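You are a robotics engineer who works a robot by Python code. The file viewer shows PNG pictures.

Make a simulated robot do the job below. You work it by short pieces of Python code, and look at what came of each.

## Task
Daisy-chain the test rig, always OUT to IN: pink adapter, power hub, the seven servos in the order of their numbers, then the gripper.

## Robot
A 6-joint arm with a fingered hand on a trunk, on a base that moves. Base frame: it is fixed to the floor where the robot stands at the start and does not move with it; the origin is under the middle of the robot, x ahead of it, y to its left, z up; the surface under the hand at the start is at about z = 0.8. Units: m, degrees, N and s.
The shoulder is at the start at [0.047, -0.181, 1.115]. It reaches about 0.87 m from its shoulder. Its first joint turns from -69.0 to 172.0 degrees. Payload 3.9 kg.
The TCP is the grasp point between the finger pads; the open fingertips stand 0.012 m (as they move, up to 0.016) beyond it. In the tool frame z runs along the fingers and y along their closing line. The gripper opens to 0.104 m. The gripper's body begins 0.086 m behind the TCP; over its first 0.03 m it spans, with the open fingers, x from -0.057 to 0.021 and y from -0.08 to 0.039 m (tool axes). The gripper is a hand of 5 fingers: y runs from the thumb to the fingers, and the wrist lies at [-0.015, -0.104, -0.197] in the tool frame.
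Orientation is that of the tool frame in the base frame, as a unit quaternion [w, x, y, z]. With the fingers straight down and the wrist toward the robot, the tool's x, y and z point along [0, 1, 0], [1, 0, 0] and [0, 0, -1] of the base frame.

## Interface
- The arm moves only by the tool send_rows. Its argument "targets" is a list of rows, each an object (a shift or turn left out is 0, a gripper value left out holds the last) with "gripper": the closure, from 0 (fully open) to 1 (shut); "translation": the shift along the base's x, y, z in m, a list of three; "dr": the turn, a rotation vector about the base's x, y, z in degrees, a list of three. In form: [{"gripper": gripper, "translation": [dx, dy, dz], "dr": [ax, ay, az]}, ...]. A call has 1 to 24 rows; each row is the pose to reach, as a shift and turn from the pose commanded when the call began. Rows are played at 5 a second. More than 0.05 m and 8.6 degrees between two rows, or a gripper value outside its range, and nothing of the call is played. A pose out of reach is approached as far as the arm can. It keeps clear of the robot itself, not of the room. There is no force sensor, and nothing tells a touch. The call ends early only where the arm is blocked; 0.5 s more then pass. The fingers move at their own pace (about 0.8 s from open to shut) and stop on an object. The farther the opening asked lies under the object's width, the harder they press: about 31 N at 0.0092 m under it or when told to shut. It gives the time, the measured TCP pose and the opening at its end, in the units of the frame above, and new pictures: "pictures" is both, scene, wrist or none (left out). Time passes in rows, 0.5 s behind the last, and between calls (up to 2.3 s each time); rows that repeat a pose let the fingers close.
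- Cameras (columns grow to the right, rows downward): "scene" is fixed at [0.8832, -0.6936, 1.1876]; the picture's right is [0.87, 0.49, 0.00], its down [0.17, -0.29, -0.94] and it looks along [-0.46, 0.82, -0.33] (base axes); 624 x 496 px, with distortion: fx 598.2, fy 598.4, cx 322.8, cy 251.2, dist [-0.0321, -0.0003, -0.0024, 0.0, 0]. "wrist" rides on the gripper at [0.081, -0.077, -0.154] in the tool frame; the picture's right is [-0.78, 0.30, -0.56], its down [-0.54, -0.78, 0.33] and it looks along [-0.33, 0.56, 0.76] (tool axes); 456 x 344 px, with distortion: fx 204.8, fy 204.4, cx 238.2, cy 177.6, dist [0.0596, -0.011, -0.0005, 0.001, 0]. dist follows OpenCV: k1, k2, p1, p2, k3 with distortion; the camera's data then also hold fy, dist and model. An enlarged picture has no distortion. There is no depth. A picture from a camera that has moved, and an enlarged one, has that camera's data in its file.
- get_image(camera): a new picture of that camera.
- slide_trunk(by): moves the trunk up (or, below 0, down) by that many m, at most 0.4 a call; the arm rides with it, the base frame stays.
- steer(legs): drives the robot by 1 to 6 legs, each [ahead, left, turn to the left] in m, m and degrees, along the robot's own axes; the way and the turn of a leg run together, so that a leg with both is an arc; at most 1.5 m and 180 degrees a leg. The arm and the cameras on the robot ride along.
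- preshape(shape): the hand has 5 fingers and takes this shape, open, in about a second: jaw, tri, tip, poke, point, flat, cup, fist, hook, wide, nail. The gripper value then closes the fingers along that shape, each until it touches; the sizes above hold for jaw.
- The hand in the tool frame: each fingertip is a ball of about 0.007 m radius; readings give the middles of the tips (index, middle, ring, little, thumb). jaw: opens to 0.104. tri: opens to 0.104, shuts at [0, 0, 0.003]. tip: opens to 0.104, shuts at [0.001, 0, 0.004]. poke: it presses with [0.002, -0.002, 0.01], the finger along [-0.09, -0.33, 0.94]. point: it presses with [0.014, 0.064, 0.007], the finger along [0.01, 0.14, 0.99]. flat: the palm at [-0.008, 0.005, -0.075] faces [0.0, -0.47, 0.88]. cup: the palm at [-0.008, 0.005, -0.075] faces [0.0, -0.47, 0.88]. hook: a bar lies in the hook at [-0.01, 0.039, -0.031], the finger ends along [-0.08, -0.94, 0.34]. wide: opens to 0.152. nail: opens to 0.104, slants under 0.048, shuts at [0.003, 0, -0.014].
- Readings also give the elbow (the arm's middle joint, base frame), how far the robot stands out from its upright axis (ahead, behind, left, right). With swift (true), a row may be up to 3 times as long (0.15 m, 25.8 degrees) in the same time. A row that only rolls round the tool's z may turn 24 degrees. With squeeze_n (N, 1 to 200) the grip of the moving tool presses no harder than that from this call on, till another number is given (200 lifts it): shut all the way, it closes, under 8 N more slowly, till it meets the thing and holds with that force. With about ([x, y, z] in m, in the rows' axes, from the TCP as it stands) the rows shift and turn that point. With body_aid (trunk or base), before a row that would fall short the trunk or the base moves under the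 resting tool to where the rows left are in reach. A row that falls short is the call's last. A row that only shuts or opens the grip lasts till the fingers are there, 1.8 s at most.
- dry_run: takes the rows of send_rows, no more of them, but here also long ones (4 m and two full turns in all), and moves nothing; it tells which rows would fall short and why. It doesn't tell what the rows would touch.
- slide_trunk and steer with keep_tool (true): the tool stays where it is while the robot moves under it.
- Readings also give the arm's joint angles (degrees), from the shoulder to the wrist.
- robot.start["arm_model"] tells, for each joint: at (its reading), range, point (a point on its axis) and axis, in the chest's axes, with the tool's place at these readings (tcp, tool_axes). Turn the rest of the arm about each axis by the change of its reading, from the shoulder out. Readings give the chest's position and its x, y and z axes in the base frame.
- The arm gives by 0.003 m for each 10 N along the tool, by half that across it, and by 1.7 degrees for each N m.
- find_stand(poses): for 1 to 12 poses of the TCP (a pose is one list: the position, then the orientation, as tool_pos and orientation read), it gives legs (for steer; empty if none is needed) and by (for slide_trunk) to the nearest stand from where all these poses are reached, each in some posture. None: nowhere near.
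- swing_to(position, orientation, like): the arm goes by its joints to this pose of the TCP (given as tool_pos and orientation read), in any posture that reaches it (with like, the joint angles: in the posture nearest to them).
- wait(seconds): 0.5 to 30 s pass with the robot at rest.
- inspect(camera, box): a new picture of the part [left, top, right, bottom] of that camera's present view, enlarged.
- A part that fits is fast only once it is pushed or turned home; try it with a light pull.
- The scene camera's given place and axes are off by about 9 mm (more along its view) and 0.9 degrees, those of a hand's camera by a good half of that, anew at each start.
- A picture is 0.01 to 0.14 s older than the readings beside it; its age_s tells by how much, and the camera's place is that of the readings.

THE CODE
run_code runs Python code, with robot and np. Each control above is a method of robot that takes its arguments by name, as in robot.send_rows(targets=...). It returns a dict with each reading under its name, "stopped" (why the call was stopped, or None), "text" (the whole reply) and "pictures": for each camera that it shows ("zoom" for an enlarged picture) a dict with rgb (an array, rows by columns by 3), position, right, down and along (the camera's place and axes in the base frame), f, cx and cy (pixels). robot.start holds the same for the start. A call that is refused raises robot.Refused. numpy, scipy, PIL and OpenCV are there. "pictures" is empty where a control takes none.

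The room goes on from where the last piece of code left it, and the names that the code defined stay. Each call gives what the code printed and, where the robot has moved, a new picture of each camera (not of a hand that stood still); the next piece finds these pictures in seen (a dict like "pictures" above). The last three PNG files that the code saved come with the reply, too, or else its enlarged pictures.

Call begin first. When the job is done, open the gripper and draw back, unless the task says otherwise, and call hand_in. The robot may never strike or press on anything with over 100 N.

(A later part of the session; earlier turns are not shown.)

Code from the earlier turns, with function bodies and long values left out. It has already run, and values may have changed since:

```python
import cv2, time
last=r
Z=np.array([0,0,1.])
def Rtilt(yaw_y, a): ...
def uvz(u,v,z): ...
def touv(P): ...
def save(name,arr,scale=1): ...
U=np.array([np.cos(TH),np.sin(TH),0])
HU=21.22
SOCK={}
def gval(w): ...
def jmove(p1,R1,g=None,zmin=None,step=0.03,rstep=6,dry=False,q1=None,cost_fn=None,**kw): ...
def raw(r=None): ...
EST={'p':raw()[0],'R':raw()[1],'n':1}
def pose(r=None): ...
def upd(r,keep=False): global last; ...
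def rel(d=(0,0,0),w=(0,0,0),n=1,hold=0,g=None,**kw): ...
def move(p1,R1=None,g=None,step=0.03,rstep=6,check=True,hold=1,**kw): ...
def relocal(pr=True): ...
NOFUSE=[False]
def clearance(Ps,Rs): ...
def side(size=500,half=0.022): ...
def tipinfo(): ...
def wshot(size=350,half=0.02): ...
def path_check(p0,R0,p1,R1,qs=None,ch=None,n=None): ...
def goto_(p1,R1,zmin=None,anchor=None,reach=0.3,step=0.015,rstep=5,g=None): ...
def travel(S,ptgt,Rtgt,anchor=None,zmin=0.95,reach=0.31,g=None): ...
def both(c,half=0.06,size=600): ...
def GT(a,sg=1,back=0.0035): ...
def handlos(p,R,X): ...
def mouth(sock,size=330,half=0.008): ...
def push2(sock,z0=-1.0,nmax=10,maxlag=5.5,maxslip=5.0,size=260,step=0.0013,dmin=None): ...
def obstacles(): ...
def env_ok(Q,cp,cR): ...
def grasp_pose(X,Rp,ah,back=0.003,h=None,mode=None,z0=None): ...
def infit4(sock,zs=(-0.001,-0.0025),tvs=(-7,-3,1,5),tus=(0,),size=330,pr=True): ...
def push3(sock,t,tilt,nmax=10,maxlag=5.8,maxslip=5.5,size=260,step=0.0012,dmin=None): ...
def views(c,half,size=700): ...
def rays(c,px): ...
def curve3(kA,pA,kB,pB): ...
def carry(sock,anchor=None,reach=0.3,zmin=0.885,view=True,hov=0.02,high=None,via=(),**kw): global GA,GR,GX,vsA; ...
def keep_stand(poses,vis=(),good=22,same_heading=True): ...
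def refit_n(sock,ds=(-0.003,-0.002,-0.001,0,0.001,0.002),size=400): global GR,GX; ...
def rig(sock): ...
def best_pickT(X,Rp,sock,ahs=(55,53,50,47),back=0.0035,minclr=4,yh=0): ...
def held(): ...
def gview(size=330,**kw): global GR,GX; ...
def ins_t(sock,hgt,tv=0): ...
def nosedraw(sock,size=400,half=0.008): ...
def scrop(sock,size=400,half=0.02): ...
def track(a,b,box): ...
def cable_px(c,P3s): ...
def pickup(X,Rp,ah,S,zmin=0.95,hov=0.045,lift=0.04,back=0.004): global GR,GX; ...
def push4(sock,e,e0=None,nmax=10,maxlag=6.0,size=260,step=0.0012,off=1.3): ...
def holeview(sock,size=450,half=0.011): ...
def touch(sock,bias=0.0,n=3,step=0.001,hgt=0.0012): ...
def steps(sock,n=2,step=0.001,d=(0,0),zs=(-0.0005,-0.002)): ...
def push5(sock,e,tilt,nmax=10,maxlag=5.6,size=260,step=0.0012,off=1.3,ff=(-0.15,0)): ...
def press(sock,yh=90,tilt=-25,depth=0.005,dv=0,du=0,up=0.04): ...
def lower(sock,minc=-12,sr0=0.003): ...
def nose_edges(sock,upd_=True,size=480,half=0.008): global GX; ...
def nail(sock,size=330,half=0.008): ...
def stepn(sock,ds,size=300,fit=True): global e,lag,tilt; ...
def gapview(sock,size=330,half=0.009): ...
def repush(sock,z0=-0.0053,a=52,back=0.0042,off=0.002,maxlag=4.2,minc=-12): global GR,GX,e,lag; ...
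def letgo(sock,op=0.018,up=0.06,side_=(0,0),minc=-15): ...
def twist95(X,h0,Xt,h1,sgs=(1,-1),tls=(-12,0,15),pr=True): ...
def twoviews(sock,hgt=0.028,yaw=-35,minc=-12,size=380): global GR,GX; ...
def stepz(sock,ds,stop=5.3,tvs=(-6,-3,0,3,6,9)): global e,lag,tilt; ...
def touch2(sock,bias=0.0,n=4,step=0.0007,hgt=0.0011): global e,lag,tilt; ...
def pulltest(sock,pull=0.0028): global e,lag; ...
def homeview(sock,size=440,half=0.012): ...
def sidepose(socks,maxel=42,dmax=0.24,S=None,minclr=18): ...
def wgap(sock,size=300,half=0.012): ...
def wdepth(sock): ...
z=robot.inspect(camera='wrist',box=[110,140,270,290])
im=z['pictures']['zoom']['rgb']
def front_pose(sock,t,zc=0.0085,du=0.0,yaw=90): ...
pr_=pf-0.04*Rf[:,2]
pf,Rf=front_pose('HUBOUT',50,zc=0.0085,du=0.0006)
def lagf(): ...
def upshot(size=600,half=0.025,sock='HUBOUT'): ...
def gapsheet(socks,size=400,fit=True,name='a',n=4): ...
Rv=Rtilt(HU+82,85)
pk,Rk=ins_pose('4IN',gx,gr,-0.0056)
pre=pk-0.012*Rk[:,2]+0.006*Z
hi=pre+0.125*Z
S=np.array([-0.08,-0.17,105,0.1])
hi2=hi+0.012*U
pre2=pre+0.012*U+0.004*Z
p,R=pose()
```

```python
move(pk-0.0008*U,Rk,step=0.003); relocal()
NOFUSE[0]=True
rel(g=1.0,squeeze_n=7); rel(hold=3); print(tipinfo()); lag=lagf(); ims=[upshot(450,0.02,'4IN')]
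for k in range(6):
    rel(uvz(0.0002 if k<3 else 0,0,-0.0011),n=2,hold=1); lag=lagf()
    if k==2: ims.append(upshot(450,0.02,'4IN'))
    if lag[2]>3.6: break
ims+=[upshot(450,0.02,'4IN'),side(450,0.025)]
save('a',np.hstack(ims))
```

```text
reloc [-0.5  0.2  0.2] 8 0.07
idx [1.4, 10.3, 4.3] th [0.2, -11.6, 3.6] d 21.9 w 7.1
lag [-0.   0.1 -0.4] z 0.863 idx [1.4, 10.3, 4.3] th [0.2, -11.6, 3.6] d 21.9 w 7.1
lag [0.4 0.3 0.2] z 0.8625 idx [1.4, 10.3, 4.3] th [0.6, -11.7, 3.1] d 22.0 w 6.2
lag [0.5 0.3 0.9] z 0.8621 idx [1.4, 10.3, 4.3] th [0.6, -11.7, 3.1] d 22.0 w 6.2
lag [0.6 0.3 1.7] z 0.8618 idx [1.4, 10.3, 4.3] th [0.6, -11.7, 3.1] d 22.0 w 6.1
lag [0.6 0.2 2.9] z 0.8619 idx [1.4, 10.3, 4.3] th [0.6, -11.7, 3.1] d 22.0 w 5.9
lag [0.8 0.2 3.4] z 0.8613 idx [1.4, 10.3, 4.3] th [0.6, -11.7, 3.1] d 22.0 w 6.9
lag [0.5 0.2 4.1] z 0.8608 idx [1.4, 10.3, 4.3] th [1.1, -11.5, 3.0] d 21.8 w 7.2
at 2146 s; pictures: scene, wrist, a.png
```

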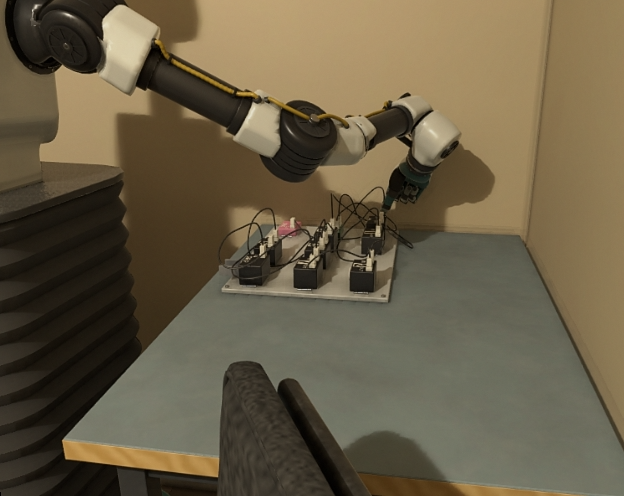

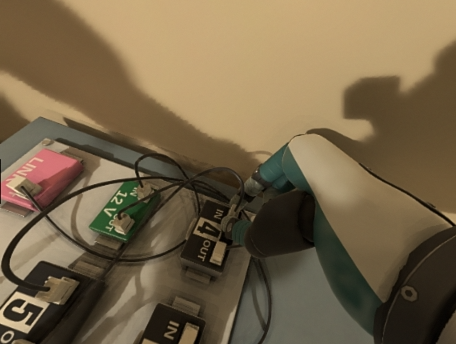

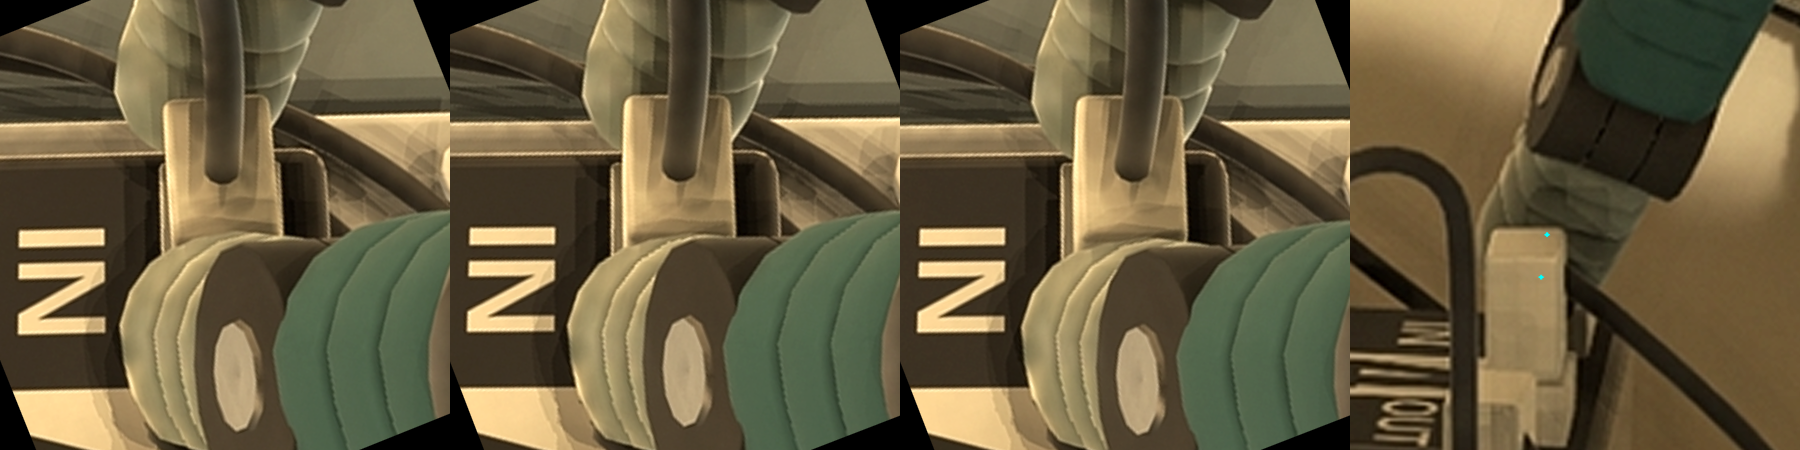

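```python
ims=[]
rel(uvz(0.0002,0,0.004),n=3,hold=1); lag=lagf()
for k in range(4):
    rel(uvz(0,0,0.001),n=2,hold=1); lag=lagf()
    if lag[2]<-1.3: break
ims.append(upshot(450,0.02,'4IN'))
for k in range(6):
    rel(uvz(0,0,-0.0014),n=2,hold=1); lag=lagf()
    if lag[2]>2.6: break
ims.append(upshot(450,0.02,'4IN'))
rel(uvz(lag[0]*0.8/1000,lag[1]*0.8/1000,max(0,lag[2]-0.4)/1000),n=3,hold=1); lag=lagf(); ims.append(upshot(450,0.02,'4IN'))
save('a',np.hstack(ims))
```

```text
lag [0.4 0.4 0.8] z 0.8616 idx [1.4, 10.3, 4.3] th [0.9, -11.6, 2.9] d 22.0 w 7.1
lag [0.4 0.4 0.2] z 0.862 idx [1.4, 10.3, 4.3] th [-0.1, -11.8, 3.2] d 22.2 w 6.9
lag [ 0.   0.2 -0.6] z 0.8622 idx [1.4, 10.3, 4.3] th [-0.1, -11.8, 3.2] d 22.2 w 6.9
lag [ 0.3  0.2 -1.1] z 0.8627 idx [1.4, 10.3, 4.3] th [-0.1, -11.8, 3.2] d 22.2 w 6.4
lag [ 0.4  0.2 -1.9] z 0.8629 idx [1.4, 10.3, 4.3] th [-0.1, -11.8, 3.2] d 22.2 w 6.1
lag [ 0.3  0.3 -0.6] z 0.8628 idx [1.4, 10.3, 4.3] th [-0.1, -11.8, 3.2] d 22.2 w 6.1
lag [0.5 0.3 0.1] z 0.8621 idx [1.4, 10.3, 4.3] th [1.9, -11.6, 2.8] d 22.0 w 5.9
lag [0.5 0.2 1.4] z 0.862 idx [1.4, 10.3, 4.3] th [1.9, -11.6, 2.8] d 22.0 w 5.9
lag [0.6 0.3 2.2] z 0.8614 idx [1.4, 10.3, 4.3] th [1.9, -11.6, 2.8] d 22.0 w 5.5
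lag [0.4 0.1 3.4] z 0.8612 idx [1.4, 10.3, 4.3] th [1.9, -11.6, 2.8] d 22.0 w 5.4
lag [0.3 0.1 0.9] z 0.8618 idx [1.4, 10.3, 4.3] th [1.9, -11.6, 2.8] d 22.0 w 5.4
at 2154 s; pictures: scene, wrist, a.png
```

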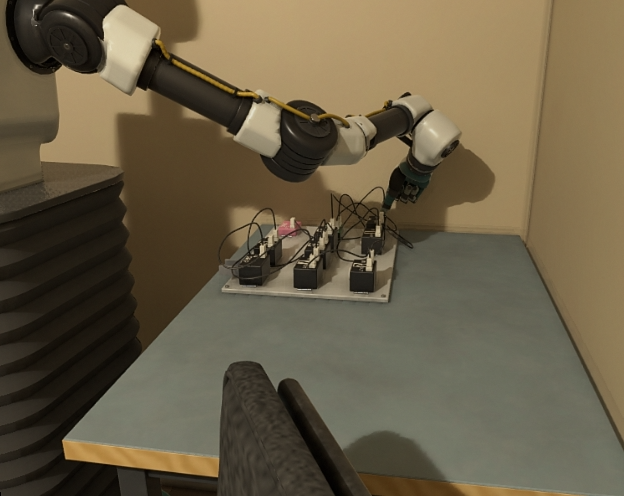

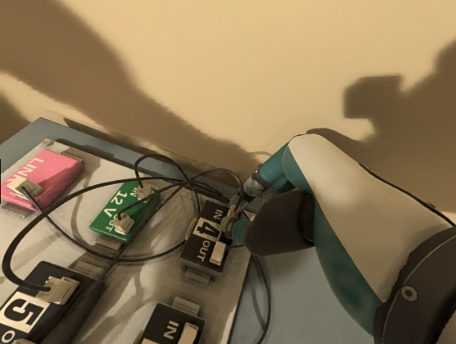

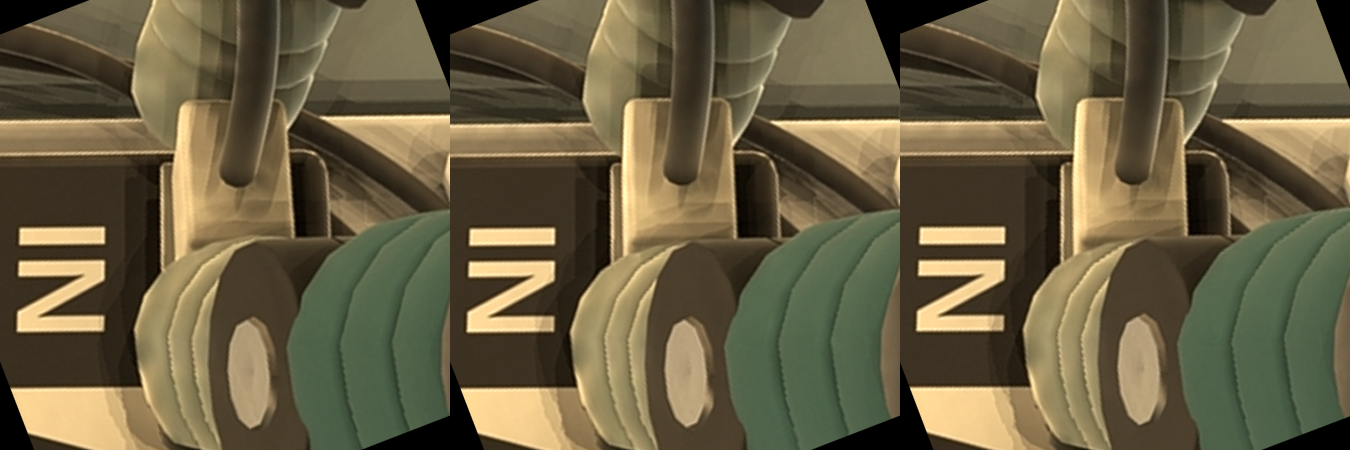

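```python
rel(g=gval(0.019),hold=1); NOFUSE[0]=False; EST.update(p=raw()[0],R=raw()[1],n=1); relocal(); print(tipinfo())
i0=upshot(450,0.02,'4IN')
move(pk+(pre2-pk)*0.4+0.001*Z,Rk,step=0.004); move(pre2,Rk,step=0.006); relocal()
i1=upshot(450,0.02,'4IN')
move(hi2,Rk,step=0.015); relocal()
save('a',np.hstack([i0,i1,homeview('4IN',450),homeview('4OUT',450)]))
```

```text
reloc [ 0.2  1.1 -0.2] 7 0.08
idx [0.8, 17.2, 4.5] th [-0.1, -17.4, 3.1] d 34.6 w 18.2
reloc [-0.3  0.4  0.2] 8 0.08
reloc [-0.4  1.1  0.7] 6 0.05
at 2160 s; pictures: scene, wrist, a.png
```

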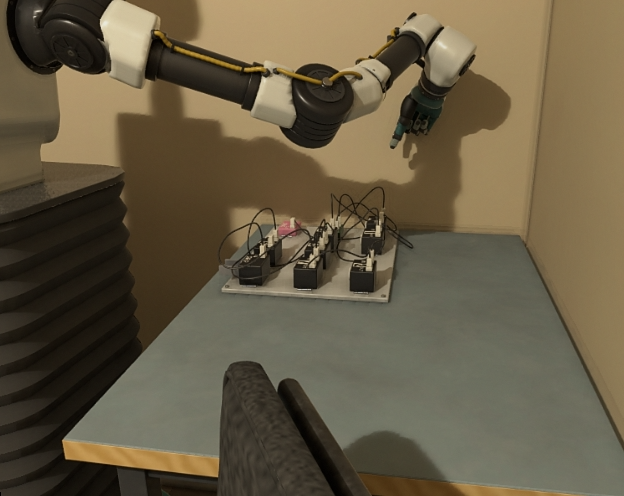

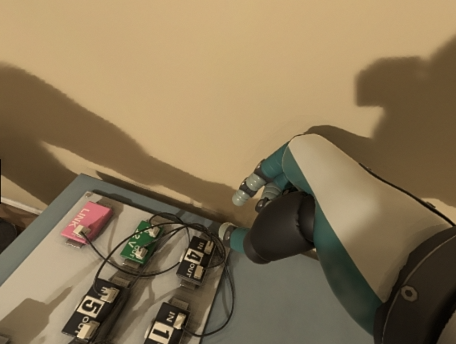

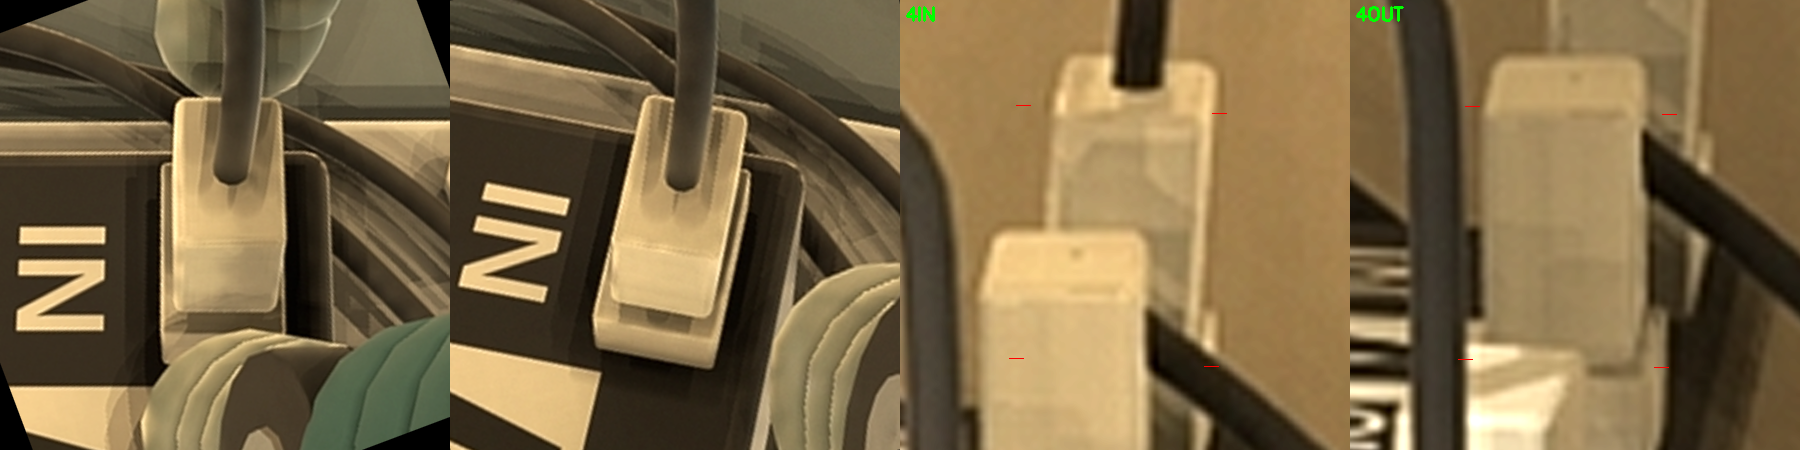

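```python
S=np.array([-0.16,-0.2175,105,0.2]); Pv=uvz(0.36,0.19,1.01)
travel(S,Pv,Rf,zmin=1.0)
print(touv(pose()[0])); relocal()
print(jmove(Pv,Rf,zmin=0.995,dry=True))
save('a',wshot(100))
```

```text
ride [0.52 0.23 1.04] -> [0.44 0.17 1.17]
stand [ -0.163  -0.222 105.2     0.199]
[0.4355 0.1744 1.1416]
reloc failed 0
q1 [  4.  27. 108. -15. -69. -15.] viol 0.00 z 1.010..1.141 u 0.36..0.43 v 0.18..0.20 det 0.38
[[0.4349 0.1757 1.1411]
 [0.4284 0.1835 1.1214]
 [0.421  0.1895 1.1024]
 [0.4127 0.1937 1.0842]
 [0.4037 0.1961 1.067 ]
 [0.3938 0.1968 1.0509]
 [0.3832 0.196  1.036 ]
 [0.3719 0.1937 1.0224]
 [0.36   0.19   1.01  ]]
at 2166 s; pictures: scene, wrist, a.png
```

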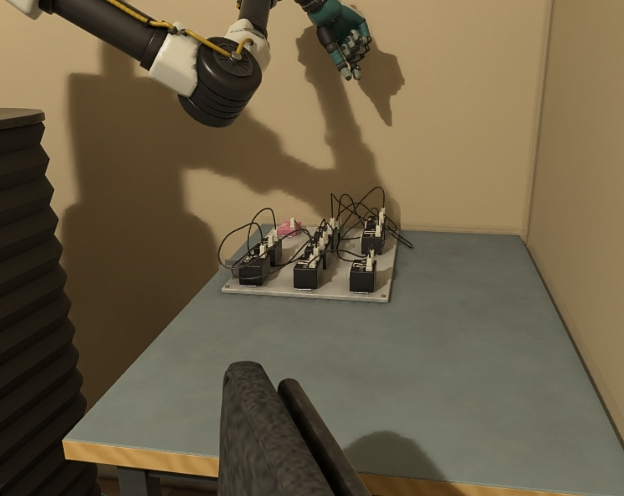

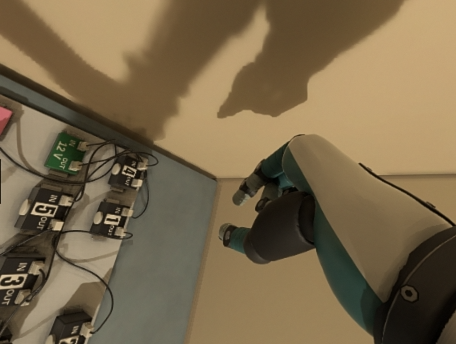

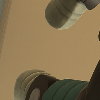

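```python
jmove(Pv,Rf,zmin=0.995); w=relocal()
if w['n']>=3:
    move(uvz(0.33,0.15,0.99),Rv,step=0.015,rstep=4); relocal()
    gapsheet(['4IN','4OUT','HUBOUT','1IN'],name='a')
    move(uvz(0.33,0.07,0.988),Rv,step=0.015,rstep=4); relocal()
    gapsheet(['4IN','4OUT','HUBOUT','3OUT'],name='b')
else: save('a',wshot(100))
```

```text
reloc [ 1.3  1.1 -1.7] 16 0.11
reloc [0.1 0.4 1. ] 5 0.05
4IN [-0.17  0.19 -6.14] [-0.2 -0.3] [(0.58, 98)]
4OUT [ 0.18  0.13 -6.15] [ 1.4 -1. ] [(0.63, 98)]
HUBOUT [-0.54 -0.19 -5.58] [-2.2 -1.3] [(0.66, 100)]
1IN [ 0.2   0.16 -5.93] [0.9 1.1] [(0.6, 97)]
reloc [ 0.5 -0.3 -0. ] 13 0.11
4IN [-0.22  0.24 -6.12] [-0.2  0.1] [(0.56, 97)]
4OUT [-0.16  0.27 -6.02] [ 0.6 -0.8] [(0.53, 97)]
HUBOUT [-0.49 -0.23 -5.52] [-2.  -1.2] [(0.68, 101)]
3OUT [-0.28 -0.34 -5.66] [-1.3 -0.8] [(0.66, 96)]
at 2173 s; pictures: scene, wrist, a.png, b.png
```

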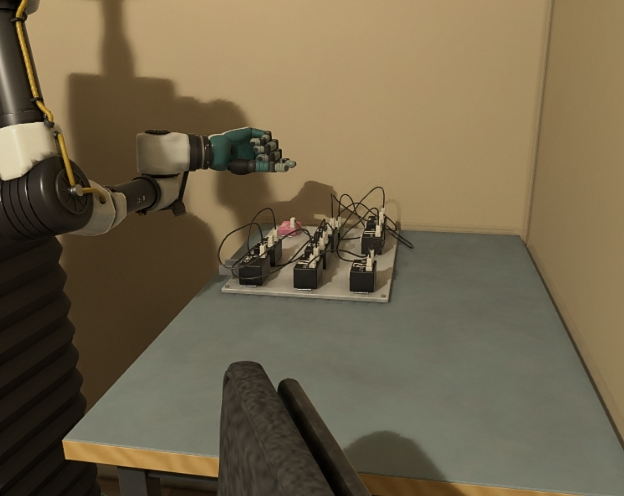

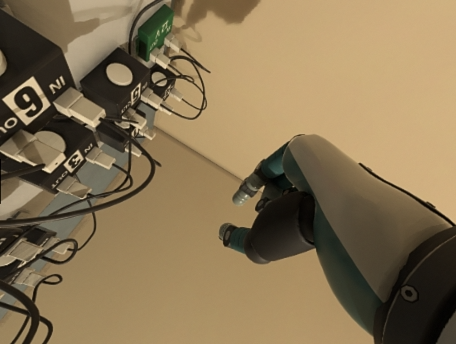

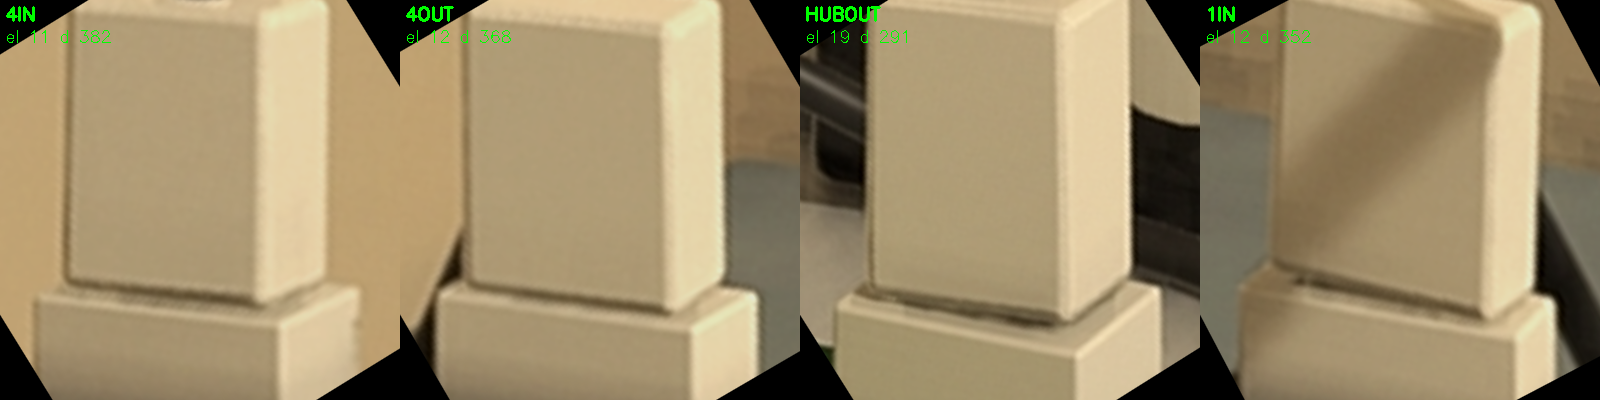

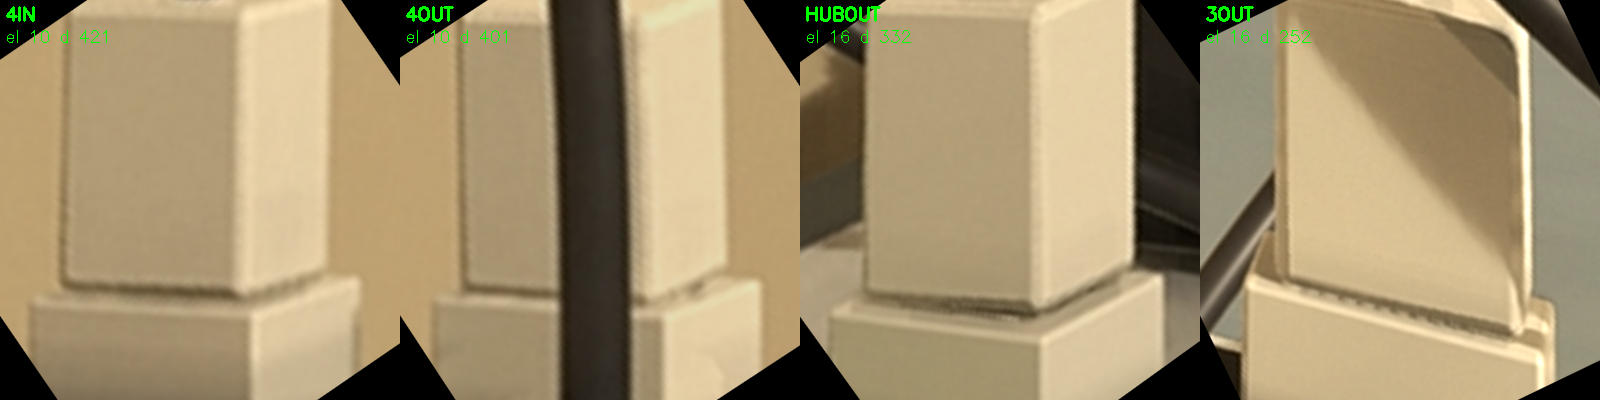

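```python
move(uvz(0.33,0.15,0.995),Rv,step=0.02,rstep=4)
hiF=pr_+0.125*Z
move(hiF,Rf,step=0.015,rstep=4); relocal()
move(pr_+0.05*Z,Rf,step=0.015); relocal()
move(pr_,Rf,step=0.01); relocal()
gapsheet(['HUBOUT','HUBIN','LINKOUT'],size=450,name='a')
```

```text
reloc [-0.5 -0.8  0.7] 12 0.06
reloc [ 0.3  0.3 -0.3] 13 0.08
reloc [-0.6 -0.3  0.8] 10 0.07
HUBOUT [ 0.07 -0.06 -6.  ] [ 0.7 -1.2] [(0.66, 99)]
HUBIN [-0.22 -0.26 -5.86] [-1.4 -0.7] [(0.63, 100)]
LINKOUT [-0.1   0.15 -5.94] [-0.2 -0.1] [(0.6, 97)]
at 2181 s; pictures: scene, wrist, a.png
```

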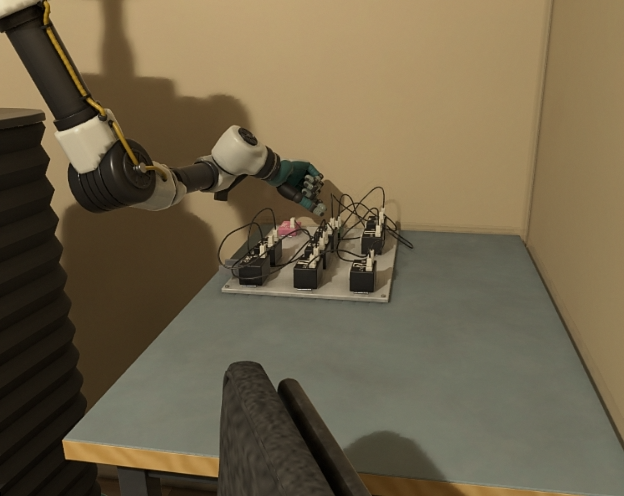

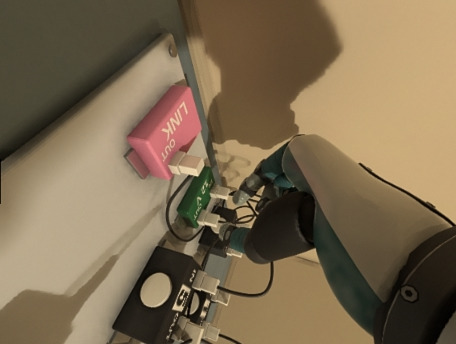

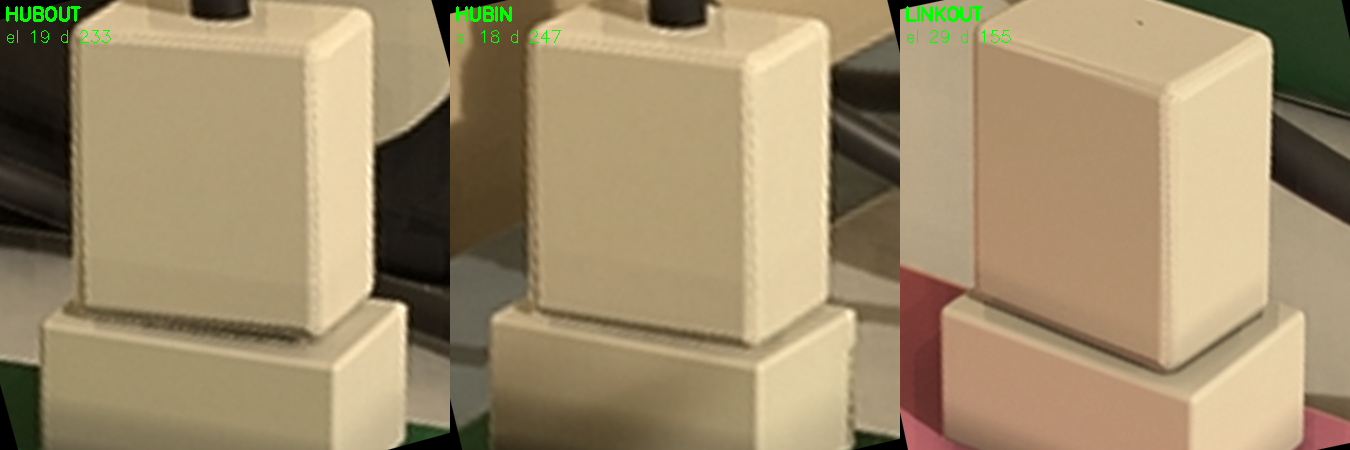

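```python
move(hiF,Rf,step=0.015)
Pe=uvz(0.34,0.12,1.10); Re=Rtilt(HU+88,35)
print(path_check(*pose(),Pe,Re)[::3]); print(jmove(Pe,Re,zmin=0.99,dry=True)[[0,-1]])
goto_(Pe,Re,zmin=0.99)
rel(g=0,hold=3,squeeze_n=200)
upd(robot.wait(seconds=5))
print(touv(pose()[0]),last['grip_width'])
z=robot.inspect(camera='scene',box=[205,170,430,315])
im=z['pictures']['zoom']['rgb']
save('a',cv2.resize(np.clip(im.astype(float)*1.3,0,255).astype(np.uint8),None,fx=2.2,fy=2.2,interpolation=cv2.INTER_CUBIC))
z=robot.inspect(camera='wrist',box=[0,130,250,344])
im=z['pictures']['zoom']['rgb']
save('b',cv2.resize(np.clip(im.astype(float)*1.3,0,255).astype(np.uint8),None,fx=2.5,fy=2.5,interpolation=cv2.INTER_CUBIC))
```

```text
(False, -1)
Traceback (most recent call last):
  File "code538", line 3, in <module>
    print(path_check(*pose(),Pe,Re)[::3]); print(jmove(Pe,Re,zmin=0.99,dry=True)[[0,-1]])
                                                 ~~~~~^^^^^^^^^^^^^^^^^^^^^^^^^^
  File "code38", line 22, in jmove
    qa=np.array(last['joint angles']); q1=ik_here(p1,R1) if q1 is None else q1; p0,R0=pose(); cp,cR=chest()
                                          ~~~~~~~^^^^^^^
  File "code36", line 12, in ik_here
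    if sc[i]<=0: raise RuntimeError('no IK: %s %s'%(Q[i].round(),sc))
                 ^^^^^^^^^^^^^^^^^^^^^^^^^^^^^^^^^^^^^^^^^^^^^^^^^^^^
RuntimeError: no IK: [  1.  50.   0. 132.  18. -94.   7.] [-99. -99. -99. -99.]
at 2183 s; pictures: scene, wrist
```

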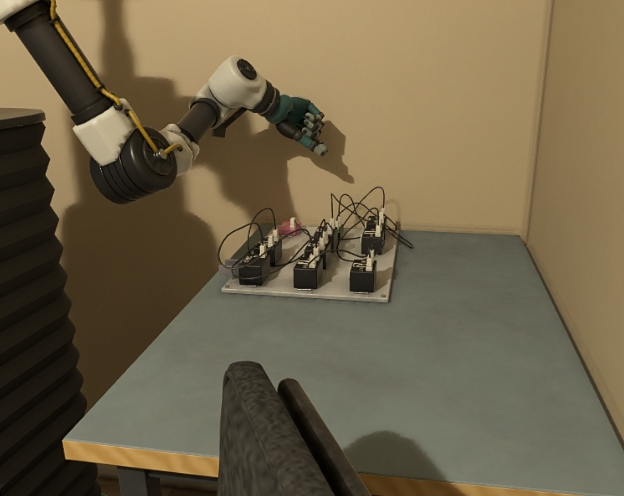

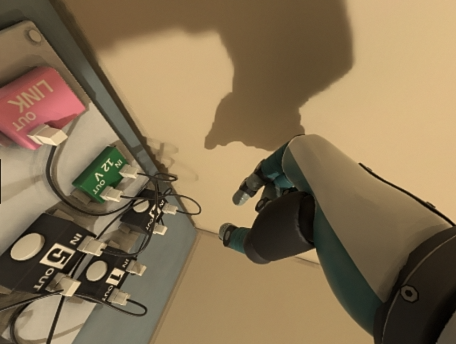

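```python
best=None
for (u,v,z_,t,yaw) in [(0.33,0.15,1.10,70,82),(0.35,0.15,1.09,65,82),(0.36,0.17,1.08,60,85),(0.38,0.18,1.08,55,88),(0.33,0.15,1.06,80,82)]:
    P=uvz(u,v,z_); R=Rtilt(HU+yaw,t); c=path_check(*pose(),P,R); print(u,v,z_,t,c[0],round(float(c[3]),1))
    if c[0] and c[3]>10 and best is None: best=(P,R)
move(*best,step=0.02,rstep=4)
rel(g=0,hold=3,squeeze_n=200)
upd(robot.wait(seconds=5))
print(touv(pose()[0]),last['grip_width'],clearance([pose()[0]],[pose()[1]]))
z=robot.inspect(camera='scene',box=[205,170,430,315])
im=z['pictures']['zoom']['rgb']
save('a',cv2.resize(np.clip(im.astype(float)*1.3,0,255).astype(np.uint8),None,fx=2.2,fy=2.2,interpolation=cv2.INTER_CUBIC))
```

```text
0.33 0.15 1.1 70 True 28.4
0.35 0.15 1.09 65 True 28.4
0.36 0.17 1.08 60 True 30.3
0.38 0.18 1.08 55 True 30.8
0.33 0.15 1.06 80 True 34.2
[0.3309 0.1489 1.0998] 0.099 (146.2, 'lwall', 17)
at 2196 s; pictures: scene, wrist, a.png
```

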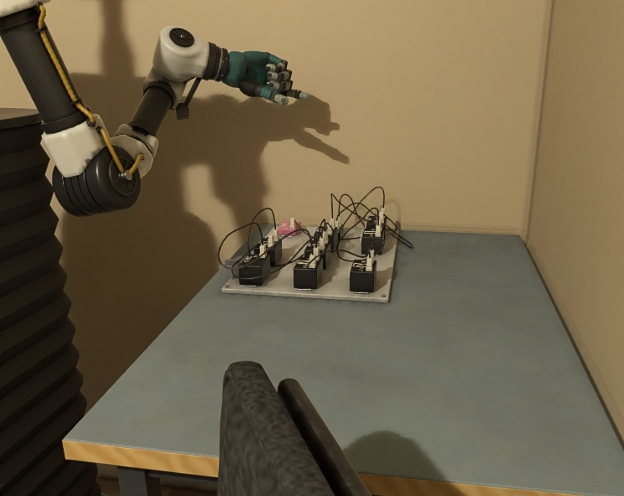

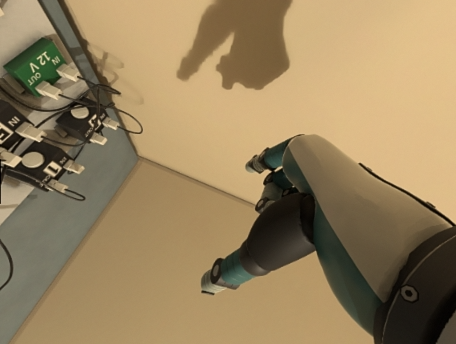

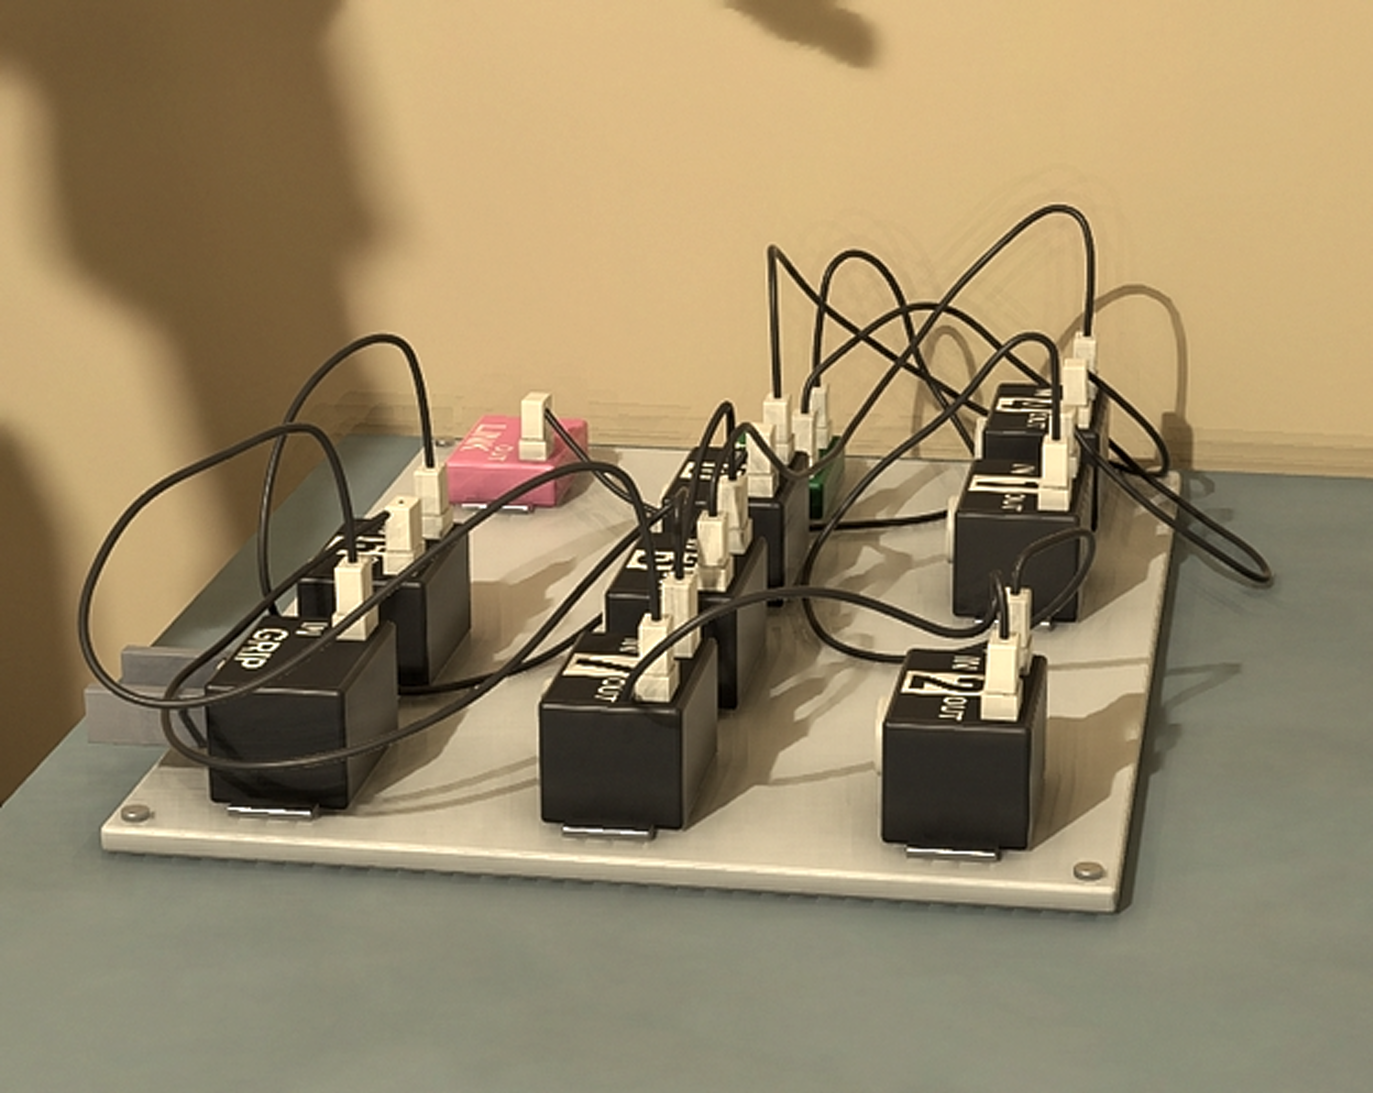

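Request:
hand_in()

```text
Handed in.
```

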